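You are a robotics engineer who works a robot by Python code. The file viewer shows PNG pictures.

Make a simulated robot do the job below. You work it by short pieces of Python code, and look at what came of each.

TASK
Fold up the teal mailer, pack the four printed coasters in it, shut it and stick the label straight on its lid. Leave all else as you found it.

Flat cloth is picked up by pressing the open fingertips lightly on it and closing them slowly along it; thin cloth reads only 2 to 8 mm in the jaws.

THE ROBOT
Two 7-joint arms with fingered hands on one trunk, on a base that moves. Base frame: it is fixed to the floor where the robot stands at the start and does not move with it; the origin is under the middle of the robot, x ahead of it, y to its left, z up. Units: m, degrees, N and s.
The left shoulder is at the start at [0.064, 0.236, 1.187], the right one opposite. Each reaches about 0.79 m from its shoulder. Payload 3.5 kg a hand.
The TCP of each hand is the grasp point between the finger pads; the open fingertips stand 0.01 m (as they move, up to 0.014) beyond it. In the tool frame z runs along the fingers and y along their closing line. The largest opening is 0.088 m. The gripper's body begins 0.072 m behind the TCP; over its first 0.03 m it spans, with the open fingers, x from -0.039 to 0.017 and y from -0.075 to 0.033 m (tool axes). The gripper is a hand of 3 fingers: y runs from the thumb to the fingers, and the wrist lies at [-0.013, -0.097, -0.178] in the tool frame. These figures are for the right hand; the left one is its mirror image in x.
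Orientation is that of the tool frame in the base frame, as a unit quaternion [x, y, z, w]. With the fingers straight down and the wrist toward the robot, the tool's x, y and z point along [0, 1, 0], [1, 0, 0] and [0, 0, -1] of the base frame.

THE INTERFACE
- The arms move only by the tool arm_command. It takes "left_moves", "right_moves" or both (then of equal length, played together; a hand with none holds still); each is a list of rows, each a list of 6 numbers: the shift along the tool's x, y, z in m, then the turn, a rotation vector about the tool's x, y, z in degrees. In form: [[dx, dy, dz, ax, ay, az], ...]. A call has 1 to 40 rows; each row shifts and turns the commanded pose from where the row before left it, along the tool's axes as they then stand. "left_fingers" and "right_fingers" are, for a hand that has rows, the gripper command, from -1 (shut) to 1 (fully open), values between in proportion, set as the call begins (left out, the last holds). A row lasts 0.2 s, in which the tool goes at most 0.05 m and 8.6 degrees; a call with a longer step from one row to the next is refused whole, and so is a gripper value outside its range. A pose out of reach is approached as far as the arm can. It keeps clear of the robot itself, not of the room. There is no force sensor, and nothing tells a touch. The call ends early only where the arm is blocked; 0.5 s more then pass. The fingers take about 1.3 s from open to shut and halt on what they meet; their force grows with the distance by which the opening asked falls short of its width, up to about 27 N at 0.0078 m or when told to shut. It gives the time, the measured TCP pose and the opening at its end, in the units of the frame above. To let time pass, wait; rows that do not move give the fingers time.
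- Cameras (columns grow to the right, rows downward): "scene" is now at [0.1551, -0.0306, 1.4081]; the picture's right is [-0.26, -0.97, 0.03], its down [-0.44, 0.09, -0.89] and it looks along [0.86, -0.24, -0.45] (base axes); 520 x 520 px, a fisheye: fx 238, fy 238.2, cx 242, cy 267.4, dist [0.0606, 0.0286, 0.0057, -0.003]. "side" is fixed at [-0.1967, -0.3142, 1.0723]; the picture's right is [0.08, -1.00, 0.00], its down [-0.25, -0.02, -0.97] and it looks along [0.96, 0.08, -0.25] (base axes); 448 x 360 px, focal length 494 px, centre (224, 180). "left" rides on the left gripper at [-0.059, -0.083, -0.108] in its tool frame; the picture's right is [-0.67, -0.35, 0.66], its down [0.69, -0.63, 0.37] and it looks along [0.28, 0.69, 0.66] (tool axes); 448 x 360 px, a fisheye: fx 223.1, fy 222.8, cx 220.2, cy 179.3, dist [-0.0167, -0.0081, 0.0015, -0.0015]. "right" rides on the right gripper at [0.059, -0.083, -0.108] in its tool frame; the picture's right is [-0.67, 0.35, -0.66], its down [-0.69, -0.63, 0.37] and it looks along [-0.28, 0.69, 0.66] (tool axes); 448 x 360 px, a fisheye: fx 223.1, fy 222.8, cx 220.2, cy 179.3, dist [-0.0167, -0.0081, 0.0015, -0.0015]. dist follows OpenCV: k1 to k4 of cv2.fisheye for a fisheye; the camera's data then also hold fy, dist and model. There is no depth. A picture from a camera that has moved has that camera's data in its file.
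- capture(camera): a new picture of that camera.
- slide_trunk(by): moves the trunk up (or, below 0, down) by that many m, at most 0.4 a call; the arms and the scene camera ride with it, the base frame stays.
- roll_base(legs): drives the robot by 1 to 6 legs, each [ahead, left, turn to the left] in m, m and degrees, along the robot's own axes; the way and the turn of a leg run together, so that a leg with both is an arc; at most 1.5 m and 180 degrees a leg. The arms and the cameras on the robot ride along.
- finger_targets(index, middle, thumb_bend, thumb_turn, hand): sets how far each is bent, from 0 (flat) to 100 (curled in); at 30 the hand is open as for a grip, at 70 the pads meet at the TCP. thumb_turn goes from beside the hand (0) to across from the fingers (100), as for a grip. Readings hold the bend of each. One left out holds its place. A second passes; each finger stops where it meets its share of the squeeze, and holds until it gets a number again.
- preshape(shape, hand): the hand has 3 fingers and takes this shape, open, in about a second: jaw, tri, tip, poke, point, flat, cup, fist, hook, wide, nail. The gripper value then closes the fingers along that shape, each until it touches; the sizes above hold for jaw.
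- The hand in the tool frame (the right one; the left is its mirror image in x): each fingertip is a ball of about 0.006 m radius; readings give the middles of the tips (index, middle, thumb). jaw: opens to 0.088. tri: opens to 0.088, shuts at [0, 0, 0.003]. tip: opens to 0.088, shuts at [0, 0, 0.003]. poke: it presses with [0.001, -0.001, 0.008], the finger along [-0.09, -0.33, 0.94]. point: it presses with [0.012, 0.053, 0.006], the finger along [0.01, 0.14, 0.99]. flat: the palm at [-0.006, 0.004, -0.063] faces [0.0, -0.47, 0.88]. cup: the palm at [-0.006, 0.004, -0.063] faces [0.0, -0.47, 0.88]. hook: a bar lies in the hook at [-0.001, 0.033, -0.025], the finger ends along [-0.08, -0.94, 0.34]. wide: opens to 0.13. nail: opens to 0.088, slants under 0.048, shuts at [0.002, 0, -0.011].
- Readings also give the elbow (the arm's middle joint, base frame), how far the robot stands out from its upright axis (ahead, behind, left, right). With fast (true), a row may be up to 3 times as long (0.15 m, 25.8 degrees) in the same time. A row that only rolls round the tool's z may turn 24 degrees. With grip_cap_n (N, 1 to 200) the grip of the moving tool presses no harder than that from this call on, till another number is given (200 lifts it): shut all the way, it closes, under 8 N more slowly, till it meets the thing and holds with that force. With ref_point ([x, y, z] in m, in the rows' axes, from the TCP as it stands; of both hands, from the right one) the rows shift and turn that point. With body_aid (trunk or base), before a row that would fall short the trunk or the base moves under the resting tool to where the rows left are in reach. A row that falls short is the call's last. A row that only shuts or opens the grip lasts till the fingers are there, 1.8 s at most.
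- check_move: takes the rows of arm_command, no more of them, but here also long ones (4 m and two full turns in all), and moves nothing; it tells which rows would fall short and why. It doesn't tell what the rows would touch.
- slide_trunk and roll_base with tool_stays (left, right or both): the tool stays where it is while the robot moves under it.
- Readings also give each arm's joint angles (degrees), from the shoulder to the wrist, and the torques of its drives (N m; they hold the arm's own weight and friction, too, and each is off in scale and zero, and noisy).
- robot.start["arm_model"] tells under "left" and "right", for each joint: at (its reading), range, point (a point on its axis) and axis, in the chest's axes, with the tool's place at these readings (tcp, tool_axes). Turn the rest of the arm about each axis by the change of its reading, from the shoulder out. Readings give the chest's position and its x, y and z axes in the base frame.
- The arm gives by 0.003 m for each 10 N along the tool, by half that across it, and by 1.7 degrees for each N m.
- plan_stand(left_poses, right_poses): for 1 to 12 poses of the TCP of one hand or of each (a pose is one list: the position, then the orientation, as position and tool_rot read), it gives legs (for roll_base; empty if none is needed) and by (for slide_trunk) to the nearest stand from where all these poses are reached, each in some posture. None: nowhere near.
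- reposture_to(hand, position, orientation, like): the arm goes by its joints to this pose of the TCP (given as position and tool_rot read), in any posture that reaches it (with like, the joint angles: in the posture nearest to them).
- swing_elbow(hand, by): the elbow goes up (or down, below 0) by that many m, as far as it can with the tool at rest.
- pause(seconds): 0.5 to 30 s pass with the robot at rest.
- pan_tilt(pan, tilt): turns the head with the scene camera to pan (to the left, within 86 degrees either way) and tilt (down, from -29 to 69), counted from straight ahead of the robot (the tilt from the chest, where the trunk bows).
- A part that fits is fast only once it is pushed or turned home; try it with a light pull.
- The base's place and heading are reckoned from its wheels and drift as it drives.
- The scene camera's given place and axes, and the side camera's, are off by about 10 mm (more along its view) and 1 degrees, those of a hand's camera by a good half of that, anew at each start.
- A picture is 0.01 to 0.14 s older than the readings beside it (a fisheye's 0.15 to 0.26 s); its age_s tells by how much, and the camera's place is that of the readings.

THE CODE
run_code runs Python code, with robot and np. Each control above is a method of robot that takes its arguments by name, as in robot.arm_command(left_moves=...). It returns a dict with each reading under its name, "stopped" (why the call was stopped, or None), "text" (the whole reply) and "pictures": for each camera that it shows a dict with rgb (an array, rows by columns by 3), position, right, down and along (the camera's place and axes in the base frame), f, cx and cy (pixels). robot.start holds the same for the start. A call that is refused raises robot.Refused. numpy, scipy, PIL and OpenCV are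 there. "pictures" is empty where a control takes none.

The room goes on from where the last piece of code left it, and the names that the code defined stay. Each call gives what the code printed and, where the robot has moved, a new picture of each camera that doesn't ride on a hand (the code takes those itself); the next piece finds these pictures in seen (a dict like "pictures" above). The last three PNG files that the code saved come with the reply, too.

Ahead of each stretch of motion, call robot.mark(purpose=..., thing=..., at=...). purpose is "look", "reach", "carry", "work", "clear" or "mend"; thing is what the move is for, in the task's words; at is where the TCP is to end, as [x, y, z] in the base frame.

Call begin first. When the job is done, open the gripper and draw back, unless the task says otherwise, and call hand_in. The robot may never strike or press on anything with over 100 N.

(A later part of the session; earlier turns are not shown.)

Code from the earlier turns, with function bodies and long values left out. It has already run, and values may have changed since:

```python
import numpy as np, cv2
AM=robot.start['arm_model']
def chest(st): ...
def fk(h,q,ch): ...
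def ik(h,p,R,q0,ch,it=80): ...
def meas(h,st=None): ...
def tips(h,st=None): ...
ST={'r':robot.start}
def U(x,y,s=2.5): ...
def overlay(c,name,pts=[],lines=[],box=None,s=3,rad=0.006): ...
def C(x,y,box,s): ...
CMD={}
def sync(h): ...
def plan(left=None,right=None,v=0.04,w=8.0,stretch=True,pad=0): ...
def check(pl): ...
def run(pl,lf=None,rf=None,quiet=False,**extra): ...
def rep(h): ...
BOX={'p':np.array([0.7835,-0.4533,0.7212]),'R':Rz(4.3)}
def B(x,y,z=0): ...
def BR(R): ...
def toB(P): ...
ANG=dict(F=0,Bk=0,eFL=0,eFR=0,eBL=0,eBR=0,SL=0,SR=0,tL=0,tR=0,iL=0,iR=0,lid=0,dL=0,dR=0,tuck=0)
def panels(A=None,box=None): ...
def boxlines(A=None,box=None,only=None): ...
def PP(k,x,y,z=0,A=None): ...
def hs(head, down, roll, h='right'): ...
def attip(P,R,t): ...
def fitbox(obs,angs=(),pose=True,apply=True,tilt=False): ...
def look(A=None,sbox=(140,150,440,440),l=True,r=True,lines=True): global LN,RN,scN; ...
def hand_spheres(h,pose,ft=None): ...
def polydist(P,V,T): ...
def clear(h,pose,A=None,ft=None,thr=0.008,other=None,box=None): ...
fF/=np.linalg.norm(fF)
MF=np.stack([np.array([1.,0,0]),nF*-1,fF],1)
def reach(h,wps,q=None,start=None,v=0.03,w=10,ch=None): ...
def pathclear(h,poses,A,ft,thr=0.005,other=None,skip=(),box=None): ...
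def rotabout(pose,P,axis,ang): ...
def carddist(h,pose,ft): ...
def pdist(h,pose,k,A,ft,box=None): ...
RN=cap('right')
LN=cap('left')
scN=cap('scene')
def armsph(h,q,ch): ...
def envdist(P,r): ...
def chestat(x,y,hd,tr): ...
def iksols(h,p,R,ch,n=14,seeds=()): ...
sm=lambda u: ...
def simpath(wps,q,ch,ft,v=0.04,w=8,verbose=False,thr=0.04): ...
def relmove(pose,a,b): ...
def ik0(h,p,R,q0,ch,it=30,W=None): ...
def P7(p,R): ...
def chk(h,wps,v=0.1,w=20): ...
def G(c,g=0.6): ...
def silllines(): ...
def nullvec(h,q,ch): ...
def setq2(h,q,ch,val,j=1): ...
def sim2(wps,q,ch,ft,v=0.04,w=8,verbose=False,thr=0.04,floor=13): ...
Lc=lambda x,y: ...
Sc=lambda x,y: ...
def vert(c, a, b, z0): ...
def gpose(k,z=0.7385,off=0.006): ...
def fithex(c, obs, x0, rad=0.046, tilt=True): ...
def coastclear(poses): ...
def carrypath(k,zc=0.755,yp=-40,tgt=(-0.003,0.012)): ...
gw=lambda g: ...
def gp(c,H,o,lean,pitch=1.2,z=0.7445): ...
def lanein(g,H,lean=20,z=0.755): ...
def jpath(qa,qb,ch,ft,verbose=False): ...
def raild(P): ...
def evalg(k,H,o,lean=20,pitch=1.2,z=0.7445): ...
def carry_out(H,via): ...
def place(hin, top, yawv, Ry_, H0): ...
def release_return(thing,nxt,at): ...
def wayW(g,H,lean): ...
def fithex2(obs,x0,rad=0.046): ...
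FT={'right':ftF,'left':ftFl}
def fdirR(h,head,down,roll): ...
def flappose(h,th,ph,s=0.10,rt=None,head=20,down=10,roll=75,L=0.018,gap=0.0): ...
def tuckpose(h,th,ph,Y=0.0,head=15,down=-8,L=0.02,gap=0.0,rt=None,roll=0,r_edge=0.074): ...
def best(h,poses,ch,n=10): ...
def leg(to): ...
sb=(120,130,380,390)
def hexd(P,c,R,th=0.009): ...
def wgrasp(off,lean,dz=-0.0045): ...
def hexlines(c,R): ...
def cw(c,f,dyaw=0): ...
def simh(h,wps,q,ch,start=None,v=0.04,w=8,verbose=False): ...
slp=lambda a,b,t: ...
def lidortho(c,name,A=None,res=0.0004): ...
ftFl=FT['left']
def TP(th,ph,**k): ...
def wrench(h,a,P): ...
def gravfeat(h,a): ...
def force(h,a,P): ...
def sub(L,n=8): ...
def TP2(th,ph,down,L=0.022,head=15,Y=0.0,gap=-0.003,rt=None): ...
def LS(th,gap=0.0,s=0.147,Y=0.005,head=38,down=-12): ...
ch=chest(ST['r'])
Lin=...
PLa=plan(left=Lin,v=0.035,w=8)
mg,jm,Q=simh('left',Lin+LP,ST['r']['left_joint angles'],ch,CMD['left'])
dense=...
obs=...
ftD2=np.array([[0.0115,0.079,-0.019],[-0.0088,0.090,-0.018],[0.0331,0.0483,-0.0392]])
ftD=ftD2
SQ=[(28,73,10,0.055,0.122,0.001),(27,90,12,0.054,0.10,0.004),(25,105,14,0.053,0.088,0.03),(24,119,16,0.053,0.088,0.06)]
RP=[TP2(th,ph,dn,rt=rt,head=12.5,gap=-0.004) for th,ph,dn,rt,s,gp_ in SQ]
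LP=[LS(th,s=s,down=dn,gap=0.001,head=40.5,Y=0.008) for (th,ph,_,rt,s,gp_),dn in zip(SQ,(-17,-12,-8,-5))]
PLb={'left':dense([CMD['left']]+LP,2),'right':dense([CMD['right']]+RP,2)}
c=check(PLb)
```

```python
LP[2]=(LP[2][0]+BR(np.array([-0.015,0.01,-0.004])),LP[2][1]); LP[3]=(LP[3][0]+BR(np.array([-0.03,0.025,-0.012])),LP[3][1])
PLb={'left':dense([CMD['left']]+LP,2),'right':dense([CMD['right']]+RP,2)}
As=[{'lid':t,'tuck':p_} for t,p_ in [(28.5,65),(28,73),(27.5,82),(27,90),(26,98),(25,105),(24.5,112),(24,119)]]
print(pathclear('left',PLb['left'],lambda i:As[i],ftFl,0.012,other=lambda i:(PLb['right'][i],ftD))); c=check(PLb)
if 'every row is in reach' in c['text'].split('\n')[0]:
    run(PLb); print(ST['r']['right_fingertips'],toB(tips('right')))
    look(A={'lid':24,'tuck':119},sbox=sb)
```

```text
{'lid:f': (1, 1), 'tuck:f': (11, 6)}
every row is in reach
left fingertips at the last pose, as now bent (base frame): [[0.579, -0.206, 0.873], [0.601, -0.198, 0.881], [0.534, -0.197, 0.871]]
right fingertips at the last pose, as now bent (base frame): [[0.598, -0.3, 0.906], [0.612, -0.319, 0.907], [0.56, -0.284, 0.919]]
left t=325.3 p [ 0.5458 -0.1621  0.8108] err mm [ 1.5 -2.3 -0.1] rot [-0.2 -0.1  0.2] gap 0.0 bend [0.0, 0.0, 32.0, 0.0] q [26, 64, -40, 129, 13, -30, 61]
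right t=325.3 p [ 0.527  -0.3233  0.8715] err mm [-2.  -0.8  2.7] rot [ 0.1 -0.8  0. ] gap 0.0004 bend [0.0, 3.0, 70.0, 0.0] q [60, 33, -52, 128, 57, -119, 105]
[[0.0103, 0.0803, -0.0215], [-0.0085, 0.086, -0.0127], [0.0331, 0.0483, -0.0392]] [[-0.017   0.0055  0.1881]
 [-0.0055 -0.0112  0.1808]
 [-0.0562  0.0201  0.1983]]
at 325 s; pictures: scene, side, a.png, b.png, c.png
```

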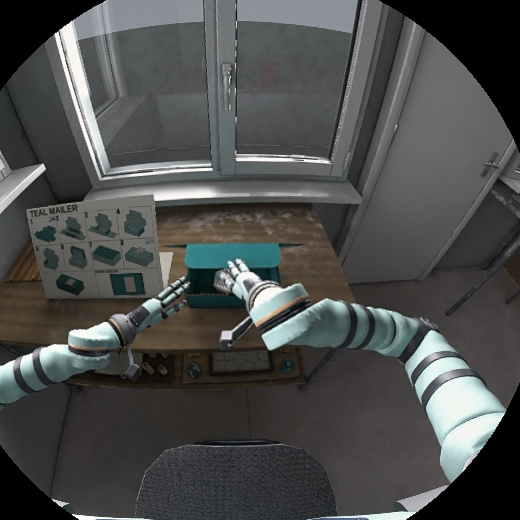

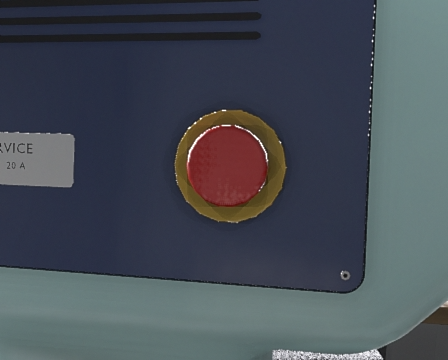

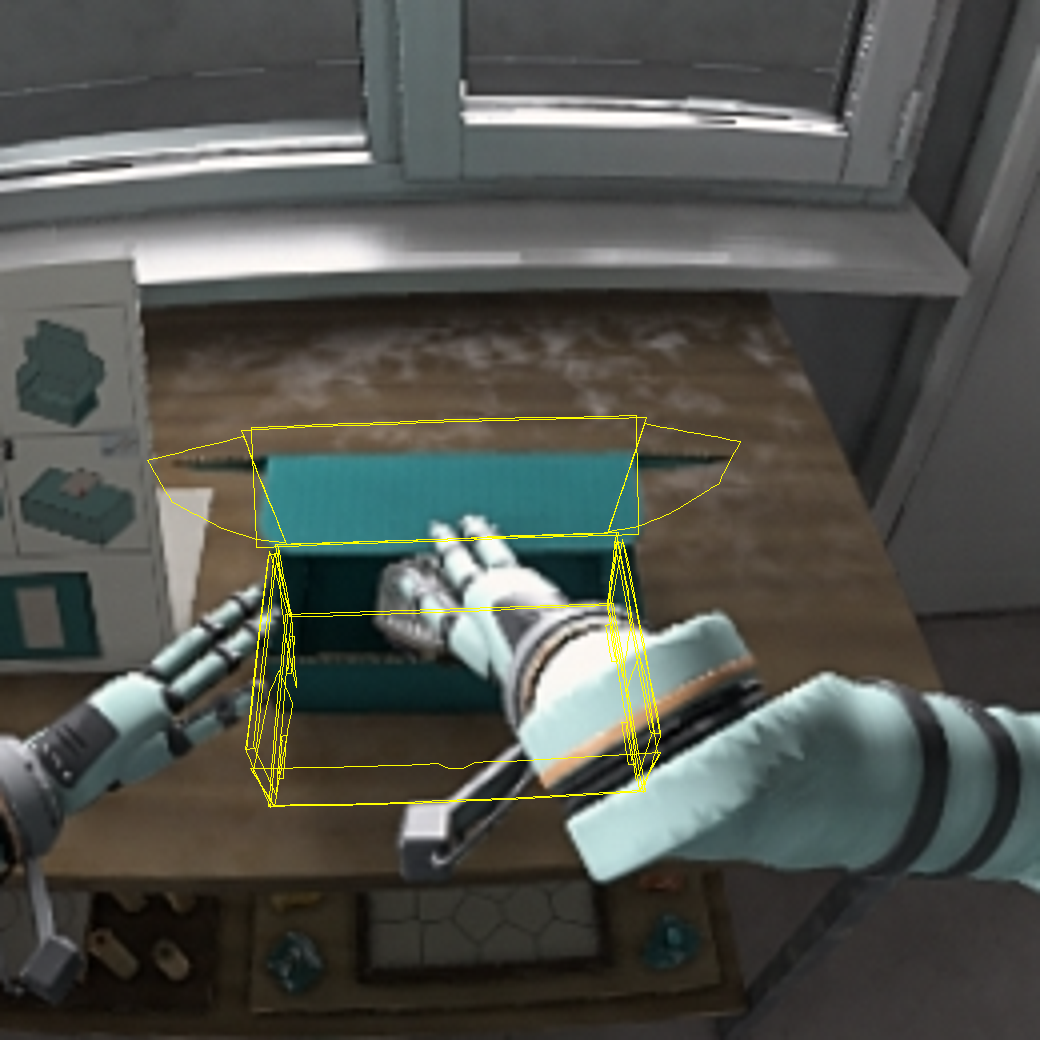

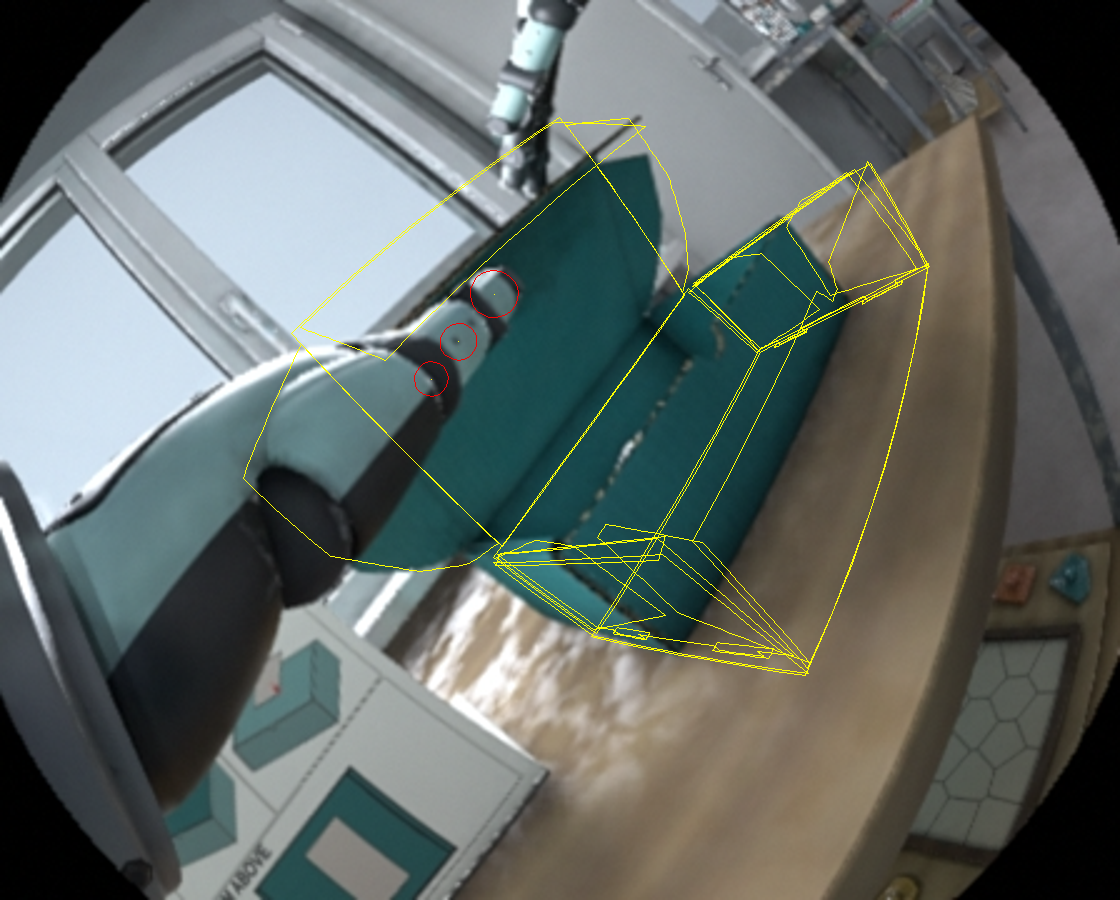

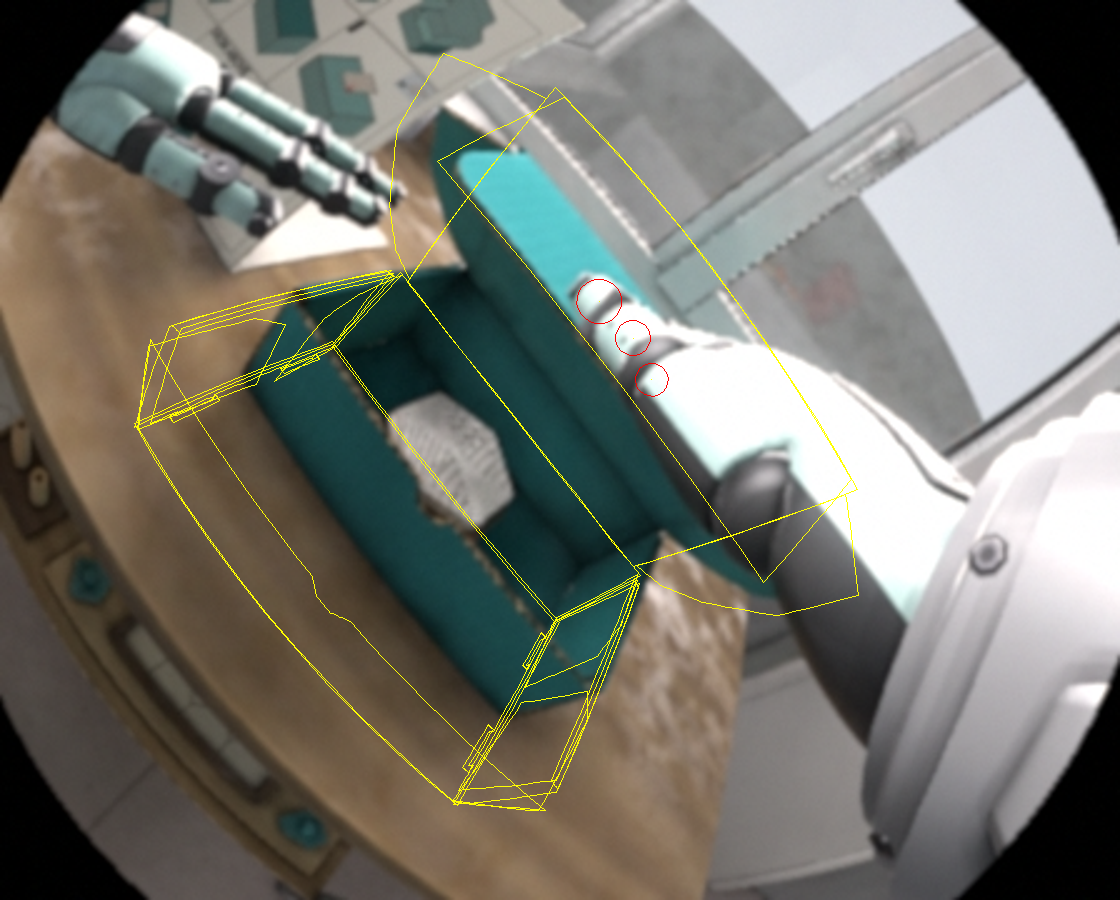

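```python
import inspect
look(sbox=(120,130,380,390),lines=False)
```

```text
at 325 s; pictures: a.png, b.png, c.png
```

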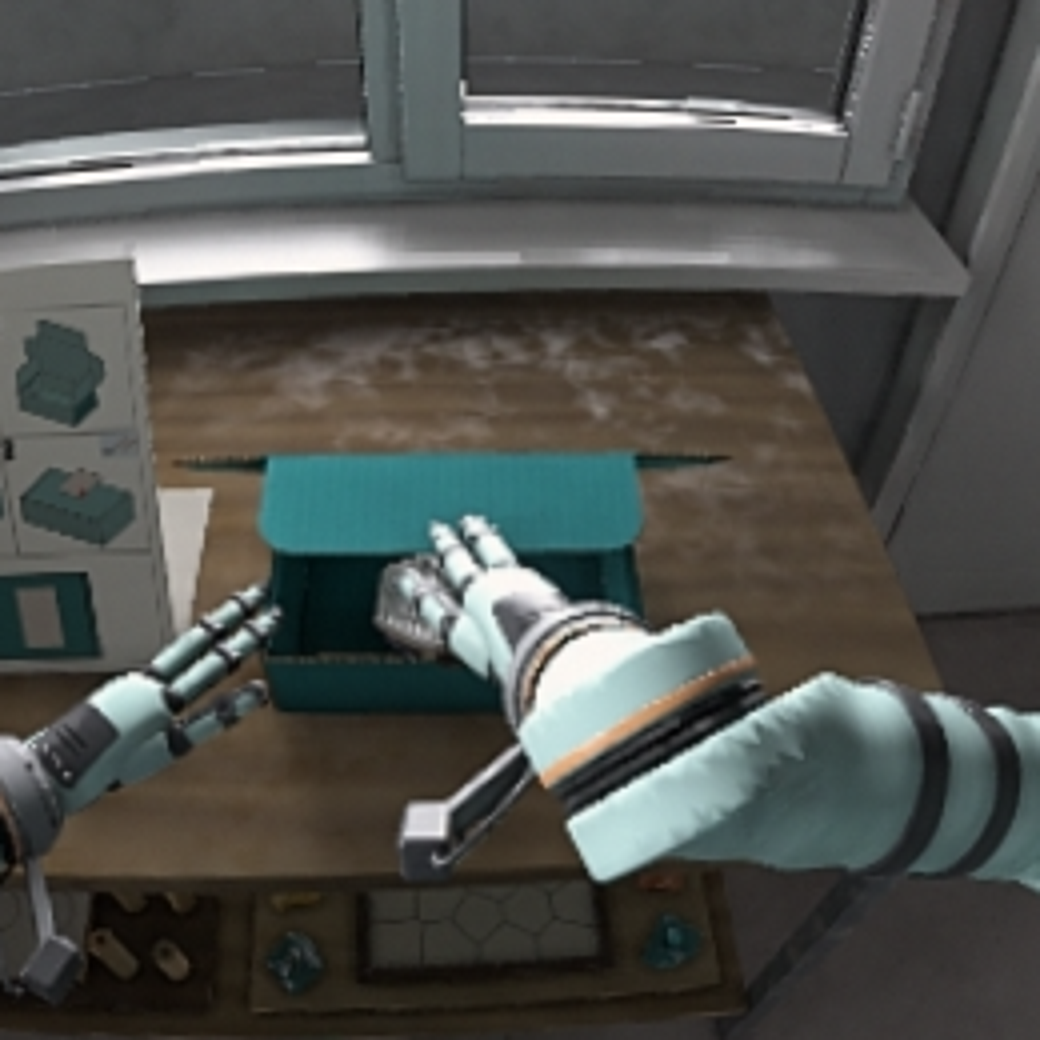

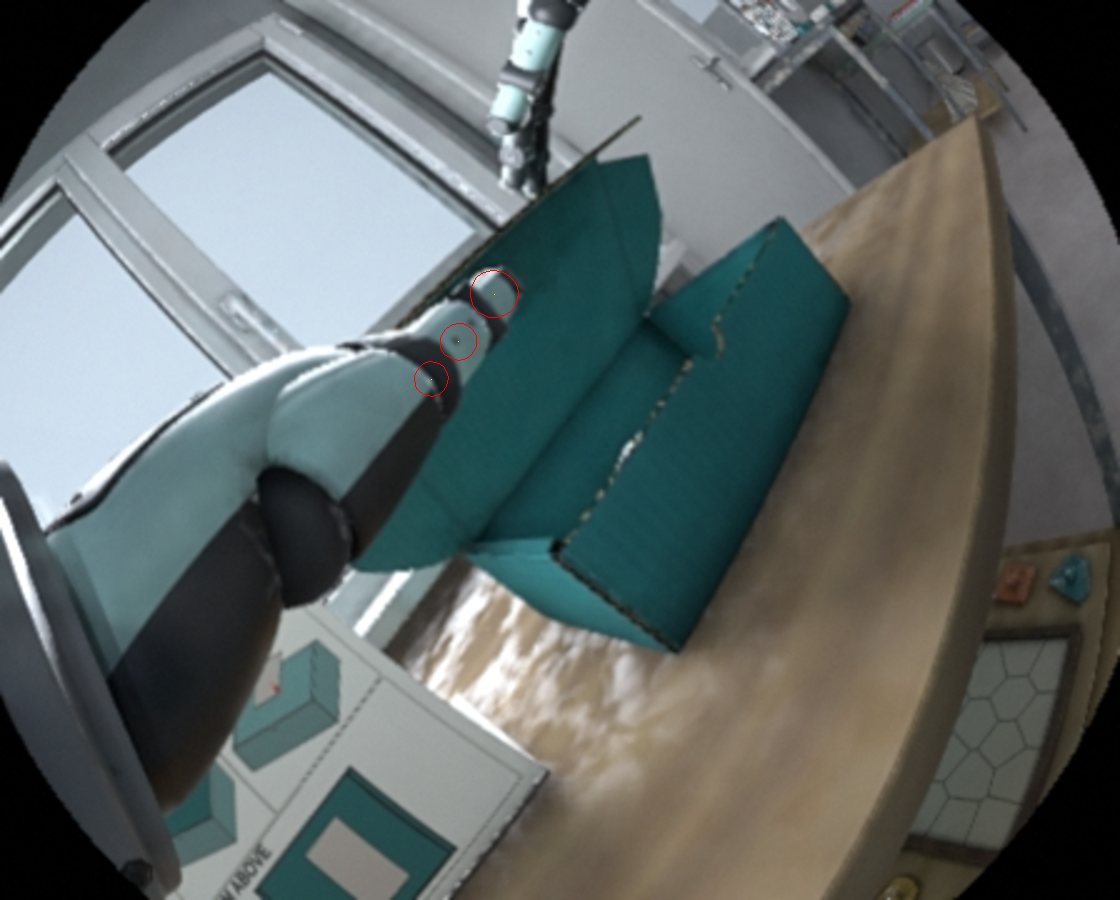

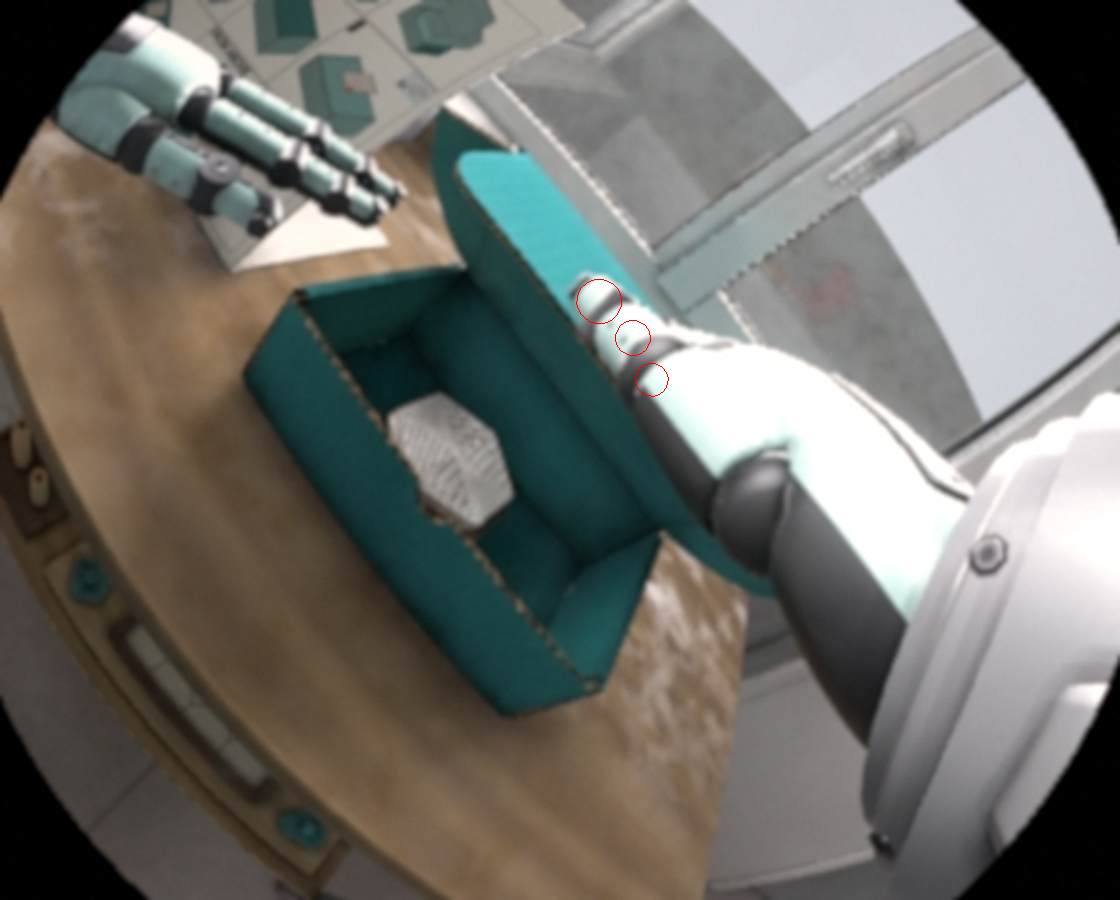

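```python
sb=(120,130,380,390)
BOX['p']=np.array([0.69,-0.31,0.7222]); ANG['lid']=50; ANG['tuck']=72
obs=[(LN,'FR',U(781,217)),(LN,'FL',U(556,546)),(LN,'bRn',U(850,299)),(LN,'bLn',U(678,654)),(LN,'hR',U(647,316)),(LN,'hL',U(470,549)),(LN,'dR1',U(648,154)),(LN,'liR',U(596,160)),
(RN,'FL',U(298,293)),(RN,'FR',U(594,690)),(RN,'bLn',U(244,375)),(RN,'bRn',U(507,716)),(RN,'hR',U(662,531)),(RN,'hL',U(468,268)),(RN,'dL1',U(443,109)),(RN,'tcL',U(459,160)),
(scN,'bLn',C(274,711,sb,4)),(scN,'FL',C(268,657,sb,4)),(scN,'dL1',C(174,463,sb,4)),(scN,'dR1',C(730,458,sb,4)),(scN,'liL',C(268,457,sb,4)),(scN,'liR',C(634,454,sb,4)),(scN,'tcL',C(266,546,sb,4)),(scN,'tcR',C(636,541,sb,4))]
fitbox(obs,angs=('F','Bk','lid','tuck','dL','dR'))
look(sbox=sb)
```

```text
pose [ 0.6865 -0.3168 -6.4011] {'F': np.float64(85.9), 'Bk': np.float64(83.6), 'lid': np.float64(50.4), 'tuck': np.float64(51.8), 'dL': np.float64(0.1), 'dR': np.float64(-1.3)} res [-0.   1.6  1.2  2.6  0.3  2.6  0.  -1.9 -0.   0.5 -0.9  0.4  0.1  0.3  0.1 -0.6 -0.4  1.1  1.2  0.1  0.2  2.  -1.5  0.5  1.3  0.4  0.   0.6 -0.5
 -0.1 -1.1 -0.1  1.6 -0.9 -1.3 -1.7  0.2 -0.9  0.1 -0.1 -0.8 -0.4  0.7  0.4 -0.5 -1.9 -0.7 -0.5]
at 325 s; pictures: a.png, b.png, c.png
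```

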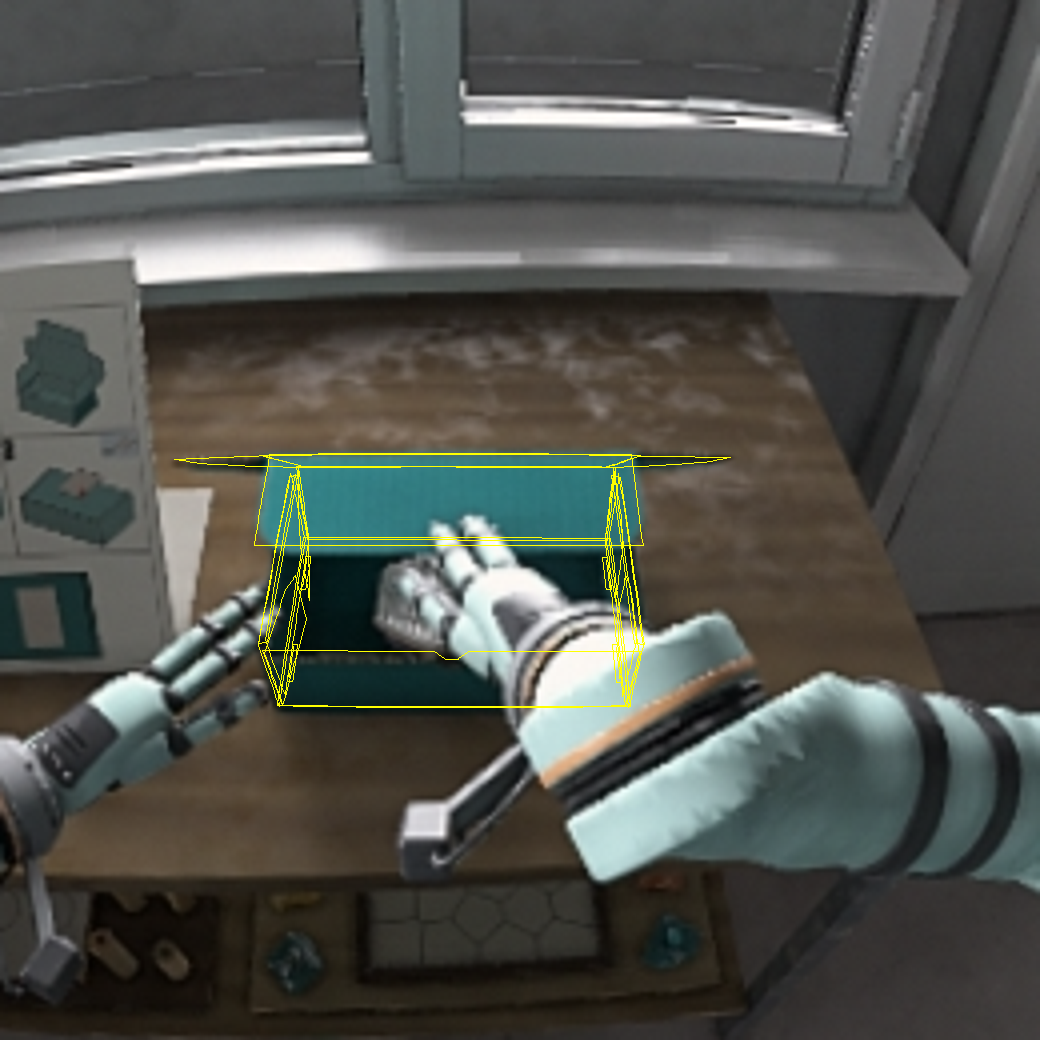

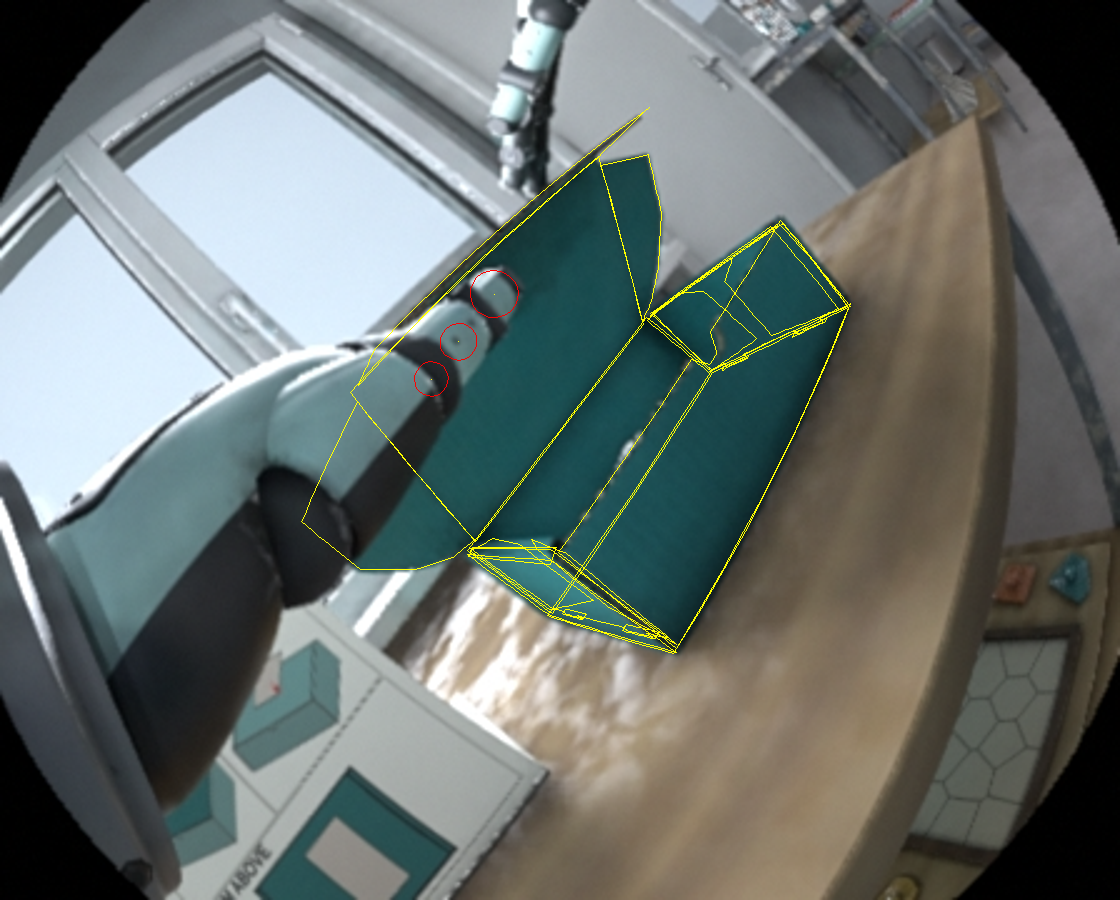

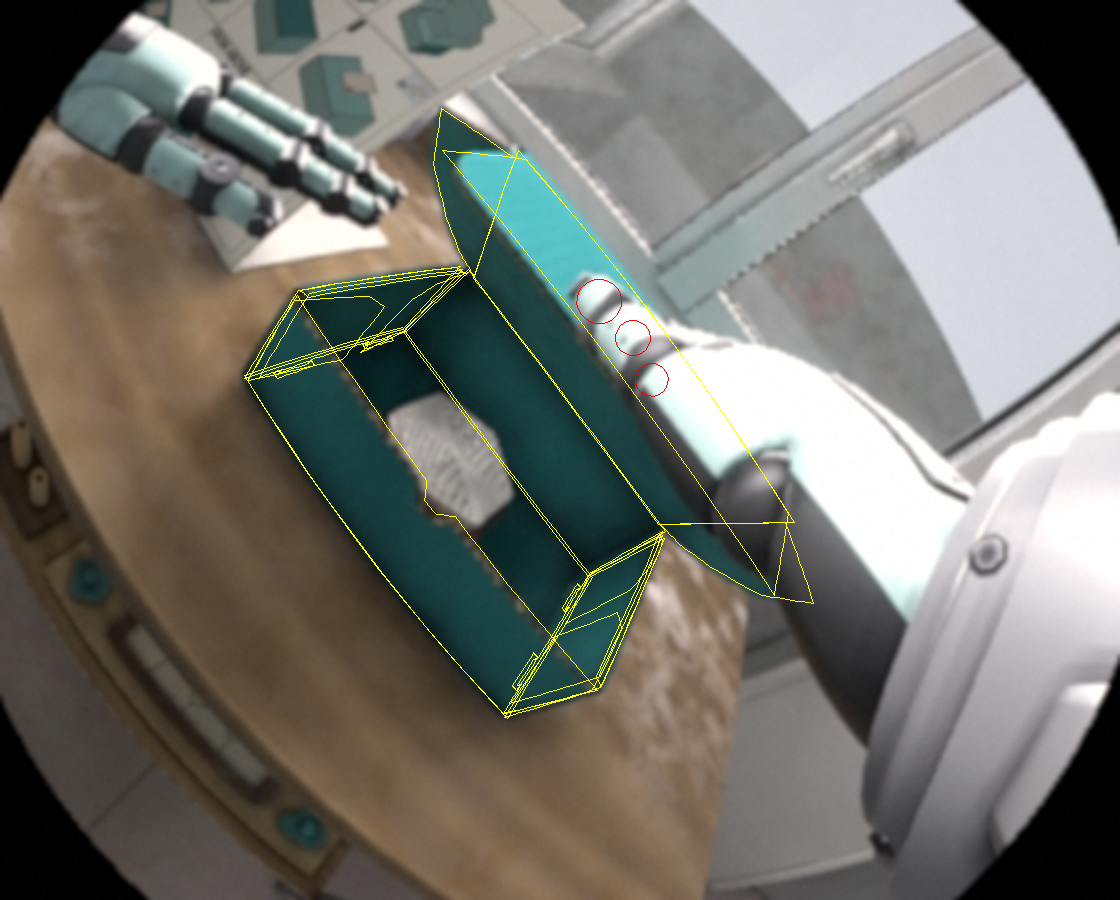

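```python
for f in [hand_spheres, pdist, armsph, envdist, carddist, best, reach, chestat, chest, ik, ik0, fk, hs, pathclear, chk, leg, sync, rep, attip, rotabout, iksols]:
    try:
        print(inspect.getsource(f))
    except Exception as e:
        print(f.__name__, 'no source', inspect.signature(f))
print(FT, ftD, fF, MF)
rep('left'); rep('right')
print(ST['r']['text'][:2500])
```

```text
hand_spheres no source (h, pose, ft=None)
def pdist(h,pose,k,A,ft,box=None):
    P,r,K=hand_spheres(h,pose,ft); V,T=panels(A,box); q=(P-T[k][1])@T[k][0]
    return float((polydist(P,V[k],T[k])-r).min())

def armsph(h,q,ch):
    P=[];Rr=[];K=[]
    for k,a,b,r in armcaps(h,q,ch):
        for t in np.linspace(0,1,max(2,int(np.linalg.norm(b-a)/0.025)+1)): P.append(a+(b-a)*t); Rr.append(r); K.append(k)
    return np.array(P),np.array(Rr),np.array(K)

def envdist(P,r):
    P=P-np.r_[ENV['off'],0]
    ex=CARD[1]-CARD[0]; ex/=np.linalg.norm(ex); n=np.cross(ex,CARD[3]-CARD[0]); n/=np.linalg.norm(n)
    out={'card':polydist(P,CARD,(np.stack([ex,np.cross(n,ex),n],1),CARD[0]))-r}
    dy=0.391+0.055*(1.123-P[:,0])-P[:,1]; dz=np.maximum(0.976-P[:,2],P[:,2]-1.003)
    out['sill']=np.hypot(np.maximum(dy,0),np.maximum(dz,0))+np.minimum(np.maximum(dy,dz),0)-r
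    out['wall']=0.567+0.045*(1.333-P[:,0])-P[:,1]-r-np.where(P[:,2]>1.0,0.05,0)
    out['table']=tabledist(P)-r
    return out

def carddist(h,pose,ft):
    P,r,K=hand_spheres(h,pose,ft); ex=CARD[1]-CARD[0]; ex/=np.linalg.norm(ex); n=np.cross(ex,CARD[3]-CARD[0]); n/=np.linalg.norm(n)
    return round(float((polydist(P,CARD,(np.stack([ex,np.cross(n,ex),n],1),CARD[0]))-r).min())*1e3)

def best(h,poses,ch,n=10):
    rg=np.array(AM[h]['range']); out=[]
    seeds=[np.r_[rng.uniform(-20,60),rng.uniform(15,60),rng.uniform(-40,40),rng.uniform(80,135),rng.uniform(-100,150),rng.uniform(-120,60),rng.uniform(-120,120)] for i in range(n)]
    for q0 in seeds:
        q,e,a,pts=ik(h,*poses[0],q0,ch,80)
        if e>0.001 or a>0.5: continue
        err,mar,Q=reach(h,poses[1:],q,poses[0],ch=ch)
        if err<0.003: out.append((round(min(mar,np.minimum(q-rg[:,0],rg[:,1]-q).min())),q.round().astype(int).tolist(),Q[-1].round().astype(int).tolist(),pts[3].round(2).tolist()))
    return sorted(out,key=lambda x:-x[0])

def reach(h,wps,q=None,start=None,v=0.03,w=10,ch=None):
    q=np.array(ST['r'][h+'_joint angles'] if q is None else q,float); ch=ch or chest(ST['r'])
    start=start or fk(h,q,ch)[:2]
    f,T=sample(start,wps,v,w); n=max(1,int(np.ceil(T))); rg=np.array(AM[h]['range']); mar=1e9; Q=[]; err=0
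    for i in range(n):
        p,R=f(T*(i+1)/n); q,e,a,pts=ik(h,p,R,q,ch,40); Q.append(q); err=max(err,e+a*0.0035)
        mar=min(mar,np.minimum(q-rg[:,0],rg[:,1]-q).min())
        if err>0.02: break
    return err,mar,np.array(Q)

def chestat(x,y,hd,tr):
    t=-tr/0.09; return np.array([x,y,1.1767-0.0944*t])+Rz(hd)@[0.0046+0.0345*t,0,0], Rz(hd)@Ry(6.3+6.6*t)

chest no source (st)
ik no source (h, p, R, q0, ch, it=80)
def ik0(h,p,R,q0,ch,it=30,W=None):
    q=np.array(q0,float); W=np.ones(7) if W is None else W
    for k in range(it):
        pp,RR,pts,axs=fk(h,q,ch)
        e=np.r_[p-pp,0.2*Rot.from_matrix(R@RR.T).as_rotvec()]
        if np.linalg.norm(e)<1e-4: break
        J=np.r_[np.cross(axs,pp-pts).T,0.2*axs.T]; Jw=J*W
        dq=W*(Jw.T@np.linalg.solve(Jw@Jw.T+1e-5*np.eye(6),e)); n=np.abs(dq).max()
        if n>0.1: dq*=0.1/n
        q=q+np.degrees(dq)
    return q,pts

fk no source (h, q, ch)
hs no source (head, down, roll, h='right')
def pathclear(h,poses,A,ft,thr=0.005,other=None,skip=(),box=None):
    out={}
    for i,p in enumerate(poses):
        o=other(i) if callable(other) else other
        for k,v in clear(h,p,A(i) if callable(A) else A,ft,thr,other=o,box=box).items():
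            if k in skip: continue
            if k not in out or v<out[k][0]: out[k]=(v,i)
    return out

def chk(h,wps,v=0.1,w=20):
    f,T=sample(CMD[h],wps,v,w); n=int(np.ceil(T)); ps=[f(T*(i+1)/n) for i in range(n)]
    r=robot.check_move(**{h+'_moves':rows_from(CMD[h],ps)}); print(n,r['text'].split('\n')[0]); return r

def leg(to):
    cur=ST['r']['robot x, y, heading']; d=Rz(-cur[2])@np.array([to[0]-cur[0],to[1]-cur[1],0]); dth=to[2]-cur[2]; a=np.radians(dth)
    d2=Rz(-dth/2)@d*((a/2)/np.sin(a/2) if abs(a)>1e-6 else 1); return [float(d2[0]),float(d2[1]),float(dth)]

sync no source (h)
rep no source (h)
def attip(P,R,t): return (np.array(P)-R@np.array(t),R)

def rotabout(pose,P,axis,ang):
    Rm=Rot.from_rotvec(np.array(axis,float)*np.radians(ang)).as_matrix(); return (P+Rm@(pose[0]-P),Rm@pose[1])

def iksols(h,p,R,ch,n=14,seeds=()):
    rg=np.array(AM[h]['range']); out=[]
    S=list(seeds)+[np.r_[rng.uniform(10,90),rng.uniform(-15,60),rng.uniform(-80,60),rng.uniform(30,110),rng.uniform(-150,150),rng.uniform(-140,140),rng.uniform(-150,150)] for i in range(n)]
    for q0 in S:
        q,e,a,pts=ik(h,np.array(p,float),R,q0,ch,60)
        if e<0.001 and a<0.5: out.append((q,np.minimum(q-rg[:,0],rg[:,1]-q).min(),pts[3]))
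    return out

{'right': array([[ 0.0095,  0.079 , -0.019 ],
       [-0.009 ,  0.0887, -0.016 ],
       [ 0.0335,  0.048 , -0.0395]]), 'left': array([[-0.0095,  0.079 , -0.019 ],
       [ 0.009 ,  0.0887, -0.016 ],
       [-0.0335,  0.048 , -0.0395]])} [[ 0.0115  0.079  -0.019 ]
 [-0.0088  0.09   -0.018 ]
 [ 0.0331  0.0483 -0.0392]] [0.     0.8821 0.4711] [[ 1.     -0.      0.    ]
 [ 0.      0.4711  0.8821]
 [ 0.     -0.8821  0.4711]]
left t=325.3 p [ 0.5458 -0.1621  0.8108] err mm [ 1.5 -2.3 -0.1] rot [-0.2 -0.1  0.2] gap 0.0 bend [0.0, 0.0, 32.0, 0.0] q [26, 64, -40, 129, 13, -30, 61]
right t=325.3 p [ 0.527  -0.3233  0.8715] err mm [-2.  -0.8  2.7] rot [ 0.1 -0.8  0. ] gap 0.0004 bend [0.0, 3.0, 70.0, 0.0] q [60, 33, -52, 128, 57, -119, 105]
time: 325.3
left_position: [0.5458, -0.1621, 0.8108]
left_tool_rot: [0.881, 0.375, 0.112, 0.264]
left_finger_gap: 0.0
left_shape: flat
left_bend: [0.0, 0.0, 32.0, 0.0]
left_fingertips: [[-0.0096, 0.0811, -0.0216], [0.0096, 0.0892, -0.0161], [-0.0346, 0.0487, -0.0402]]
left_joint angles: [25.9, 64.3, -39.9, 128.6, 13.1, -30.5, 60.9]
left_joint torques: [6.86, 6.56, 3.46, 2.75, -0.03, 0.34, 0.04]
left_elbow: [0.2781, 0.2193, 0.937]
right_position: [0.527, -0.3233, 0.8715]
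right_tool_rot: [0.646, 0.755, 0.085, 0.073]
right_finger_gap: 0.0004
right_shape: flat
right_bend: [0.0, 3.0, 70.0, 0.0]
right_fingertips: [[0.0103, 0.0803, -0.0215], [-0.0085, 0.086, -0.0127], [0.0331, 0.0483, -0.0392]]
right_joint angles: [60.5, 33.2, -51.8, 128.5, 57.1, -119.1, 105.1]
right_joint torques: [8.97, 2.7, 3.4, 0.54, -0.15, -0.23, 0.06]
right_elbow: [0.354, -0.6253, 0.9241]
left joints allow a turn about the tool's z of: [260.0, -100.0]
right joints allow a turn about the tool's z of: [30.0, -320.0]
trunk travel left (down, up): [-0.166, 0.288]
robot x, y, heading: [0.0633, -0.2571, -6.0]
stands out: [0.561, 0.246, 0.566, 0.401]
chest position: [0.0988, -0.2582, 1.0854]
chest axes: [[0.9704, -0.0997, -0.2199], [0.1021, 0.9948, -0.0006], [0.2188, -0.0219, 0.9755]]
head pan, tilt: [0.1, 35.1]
at 325 s; pictures: none, as the robot has not moved
```

```python
ch=chest(ST['r']); 
qL=np.array(ST['r']['left_joint angles']); qR=np.array(ST['r']['right_joint angles'])
for h,q in (('left',qL),('right',qR)):
    p,R,pts,axs=fk(h,q,ch); print(h,pts.round(3), AM[h]['range'])
    q0=q.copy(); q0[3]=0; pts=fk(h,q0,ch)[2]; print([round(np.linalg.norm(pts[i]-pts[1]),3) for i in range(7)])
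P,r,K=hand_spheres('left',(np.zeros(3),np.eye(3)),ftFl)
for k in np.unique(K): print(k,np.c_[P[K==k],r[K==k]].round(3).tolist())
```

```text
left [[ 0.153 -0.088  1.078]
 [ 0.169 -0.022  1.077]
 [ 0.196  0.055  1.039]
 [ 0.281  0.221  0.937]
 [ 0.341  0.149  0.916]
 [ 0.424 -0.026  0.907]
 [ 0.461 -0.062  0.889]] [[-66.0, 170.0], [-23.0, 147.0], [-147.0, 147.0], [2.0, 144.0], [-164.0, 164.0], [-164.0, 164.0], [-172.0, 172.0]]
[np.float64(0.067), np.float64(0.0), np.float64(0.09), np.float64(0.303), np.float64(0.393), np.float64(0.587), np.float64(0.637)]
right [[ 0.118 -0.432  1.079]
 [ 0.13  -0.498  1.084]
 [ 0.193 -0.541  1.035]
 [ 0.356 -0.619  0.923]
 [ 0.387 -0.532  0.948]
 [ 0.395 -0.353  1.025]
 [ 0.437 -0.347  0.99 ]] [[-66.0, 170.0], [-23.0, 147.0], [-147.0, 147.0], [2.0, 144.0], [-164.0, 164.0], [-164.0, 164.0], [-172.0, 172.0]]
[np.float64(0.067), np.float64(0.0), np.float64(0.09), np.float64(0.303), np.float64(0.393), np.float64(0.587), np.float64(0.583)]
cam [[-0.06, -0.088, -0.113, 0.017], [-0.062, -0.092, -0.118, 0.017], [-0.02, -0.068, -0.122, 0.008], [-0.024, -0.07, -0.122, 0.008], [-0.029, -0.073, -0.121, 0.008], [-0.033, -0.075, -0.121, 0.008], [-0.038, -0.078, -0.12, 0.008], [-0.042, -0.08, -0.12, 0.008], [-0.047, -0.083, -0.119, 0.008], [-0.051, -0.085, -0.119, 0.008], [-0.056, -0.088, -0.118, 0.008], [-0.06, -0.09, -0.118, 0.008]]
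f [[-0.009, 0.012, -0.06, 0.008], [-0.009, 0.017, -0.059, 0.008], [-0.009, 0.022, -0.058, 0.008], [-0.009, 0.027, -0.056, 0.008], [-0.009, 0.033, -0.055, 0.008], [-0.009, 0.038, -0.054, 0.008], [-0.009, 0.043, -0.053, 0.008], [-0.009, 0.048, -0.051, 0.008], [-0.009, 0.048, -0.051, 0.007], [-0.009, 0.052, -0.048, 0.007], [-0.009, 0.057, -0.044, 0.007], [-0.009, 0.061, -0.04, 0.007], [-0.009, 0.065, -0.037, 0.007], [-0.009, 0.069, -0.033, 0.007], [-0.009, 0.069, -0.033, 0.006], [-0.009, 0.072, -0.028, 0.006], [-0.009, 0.076, -0.024, 0.006], [-0.01, 0.079, -0.019, 0.006], [0.009, 0.02, -0.057, 0.008], [0.009, 0.025, -0.056, 0.008], [0.009, 0.031, -0.055, 0.008], [0.009, 0.036, -0.053, 0.008], [0.009, 0.041, -0.052, 0.008], [0.009, 0.046, -0.051, 0.008], [0.009, 0.052, -0.05, 0.008], [0.009, 0.057, -0.048, 0.008], [0.009, 0.057, -0.048, 0.007], [0.009, 0.061, -0.045, 0.007], [0.009, 0.065, -0.041, 0.007], [0.009, 0.07, -0.037, 0.007], [0.009, 0.074, -0.034, 0.007], [0.009, 0.078, -0.03, 0.007], [0.009, 0.078, -0.03, 0.006], [0.009, 0.082, -0.025, 0.006], [0.009, 0.085, -0.021, 0.006], [0.009, 0.089, -0.016, 0.006]]
palm [[-0.009, 0.012, -0.06, 0.012], [-0.009, 0.008, -0.063, 0.012], [-0.008, 0.004, -0.067, 0.012], [-0.008, 0.001, -0.07, 0.012], [-0.007, -0.003, -0.074, 0.012], [-0.007, -0.007, -0.077, 0.012], [-0.007, -0.011, -0.081, 0.012], [-0.006, -0.015, -0.084, 0.012], [-0.006, -0.018, -0.088, 0.012], [-0.005, -0.022, -0.091, 0.012], [-0.005, -0.026, -0.095, 0.012], [-0.005, -0.03, -0.098, 0.012], [-0.004, -0.034, -0.102, 0.012], [-0.004, -0.037, -0.105, 0.012], [-0.003, -0.041, -0.109, 0.012], [-0.003, -0.045, -0.112, 0.012], [0.009, 0.02, -0.057, 0.012], [0.009, 0.016, -0.06, 0.012], [0.01, 0.012, -0.063, 0.012], [0.01, 0.009, -0.067, 0.012], [0.01, 0.005, -0.07, 0.012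], [0.011, 0.001, -0.073, 0.012], [0.011, -0.003, -0.076, 0.012], [0.011, -0.007, -0.08, 0.012], [0.012, -0.011, -0.083, 0.012], [0.012, -0.014, -0.086, 0.012], [0.013, -0.018, -0.089, 0.012], [0.013, -0.022, -0.093, 0.012], [0.013, -0.026, -0.096, 0.012], [0.014, -0.03, -0.099, 0.012], [0.014, -0.034, -0.102, 0.012], [0.014, -0.037, -0.106, 0.012], [0.015, -0.041, -0.109, 0.012], [0.015, -0.045, -0.112, 0.012]]
ring [[0.013, -0.058, -0.126, 0.034], [0.013, -0.062, -0.131, 0.034]]
th [[-0.006, -0.022, -0.078, 0.011], [-0.008, -0.019, -0.074, 0.011], [-0.009, -0.015, -0.07, 0.011], [-0.011, -0.012, -0.067, 0.011], [-0.013, -0.009, -0.063, 0.011], [-0.014, -0.005, -0.059, 0.011], [-0.016, -0.002, -0.055, 0.011], [-0.018, 0.002, -0.051, 0.011], [-0.019, 0.005, -0.047, 0.011], [-0.019, 0.005, -0.047, 0.008], [-0.021, 0.01, -0.046, 0.008], [-0.023, 0.015, -0.044, 0.008], [-0.024, 0.02, -0.043, 0.008], [-0.026, 0.025, -0.041, 0.008], [-0.028, 0.03, -0.04, 0.008], [-0.028, 0.03, -0.04, 0.006], [-0.03, 0.036, -0.04, 0.006], [-0.032, 0.042, -0.04, 0.006], [-0.034, 0.048, -0.04, 0.006]]
wrist [[0.013, -0.085, -0.162, 0.046], [0.013, -0.089, -0.167, 0.046], [0.013, -0.092, -0.172, 0.046], [0.013, -0.096, -0.177, 0.046], [0.013, -0.1, -0.182, 0.046]]
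at 325 s; pictures: none, as the robot has not moved
```

```python
def armdist(q1,q2,ch,ft1=None,ft2=None):
    A=[]
    for h,q,ft in (('left',q1,ft1 if ft1 is not None else ftFl),('right',q2,ft2 if ft2 is not None else ftD)):
        P,r,K=armsph(h,q,ch); P2,r2,K2=hand_spheres(h,fk(h,q,ch)[:2],ft); m=(K!='sh')
        A.append((np.r_[P[m],P2],np.r_[r[m],r2],np.r_[K[m],K2]))
    D=np.linalg.norm(A[0][0][:,None]-A[1][0][None],axis=2)-A[0][1][:,None]-A[1][1][None]
    i,j=np.unravel_index(D.argmin(),D.shape); return round(D.min()*1e3),A[0][2][i],A[1][2][j]
def armbox(h,q,ch,A=None,thr=0.02):
    P,r,K=armsph(h,q,ch); V,T=panels(A); out={}
    for k in ('lid','dL','dR','tuck'):
        d=polydist(P,V[k],T[k])-r
        if d.min()<thr: out[k+':'+K[d.argmin()]]=round(d.min()*1e3)
    return out
def BS(head,down,roll,Y=0.04,Z=0.055,gap=0.0,h='left'):
    R=fdirR(h,head,down,roll); pose=attip(B(0.093,Y,Z),R,FT[h][1])
    ex=BOX['R'][:,0]
    for s in np.arange(0.05,-0.02,-0.0005):
        p=(pose[0]+ex*s,R)
        P,r,K=hand_spheres(h,p,FT[h]); V,T=panels(); m=(K=='f')
        if (polydist(P[m],V['Bk'],T['Bk'])-r[m]).min()<=gap: return p
    return pose
res=[]
for head in (0,20,40,60,75):
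  for down in (45,55,65,75):
    for roll in (-30,0,30,60,90):
        p=BS(head,down,roll)
        c=clear('left',p,None,ftFl,0.012); c={k:v for k,v in c.items() if not (k.endswith(':f') and v>-2)}
        cd=carddist('left',p,ftFl)
        w=p[0]+p[1]@np.array([0.013,-0.097,-0.178])
        if not c and cd>15: print(head,down,roll,'card',cd,'wrist',w.round(3),round(np.linalg.norm(w-[0.169,-0.022,1.077]),3))
print(clear('left',BS(60,45,0),None,ftFl,0.012))
```

```text
0 65 90 card 99 wrist [ 0.696 -0.222  0.993] 0.57
0 75 0 card 121 wrist [ 0.781 -0.283  1.023] 0.667
0 75 30 card 100 wrist [ 0.77  -0.255  1.021] 0.647
0 75 60 card 86 wrist [ 0.753 -0.234  1.015] 0.625
0 75 90 card 89 wrist [ 0.731 -0.226  1.008] 0.602
20 65 90 card 65 wrist [ 0.722 -0.192  0.993] 0.584
20 75 30 card 93 wrist [ 0.784 -0.252  1.021] 0.659
20 75 60 card 72 wrist [ 0.772 -0.226  1.015] 0.639
20 75 90 card 64 wrist [ 0.753 -0.209  1.008] 0.617
40 65 60 card 45 wrist [ 0.766 -0.196  1.005] 0.626
40 65 90 card 32 wrist [ 0.754 -0.173  0.993] 0.611
40 75 30 card 90 wrist [ 0.802 -0.254  1.021] 0.677
40 75 60 card 66 wrist [ 0.793 -0.225  1.015] 0.659
40 75 90 card 46 wrist [ 0.779 -0.201  1.008] 0.64
60 65 60 card 34 wrist [ 0.804 -0.195  1.005] 0.662
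60 75 60 card 70 wrist [ 0.819 -0.232  1.015] 0.686
60 75 90 card 43 wrist [ 0.808 -0.205  1.008] 0.668
75 65 60 card 41 wrist [ 0.831 -0.202  1.005] 0.69
75 75 60 card 79 wrist [ 0.836 -0.243  1.015] 0.705
75 75 90 card 53 wrist [ 0.828 -0.214  1.008] 0.69
{'Bk:f': 0, 'lid:cam': 4, 'lid:f': 0, 'lid:th': -9, 'lid:palm': 8, 'tuck:cam': 8, 'dL:cam': 5, 'dL:th': 10}
at 325 s; pictures: none, as the robot has not moved
```

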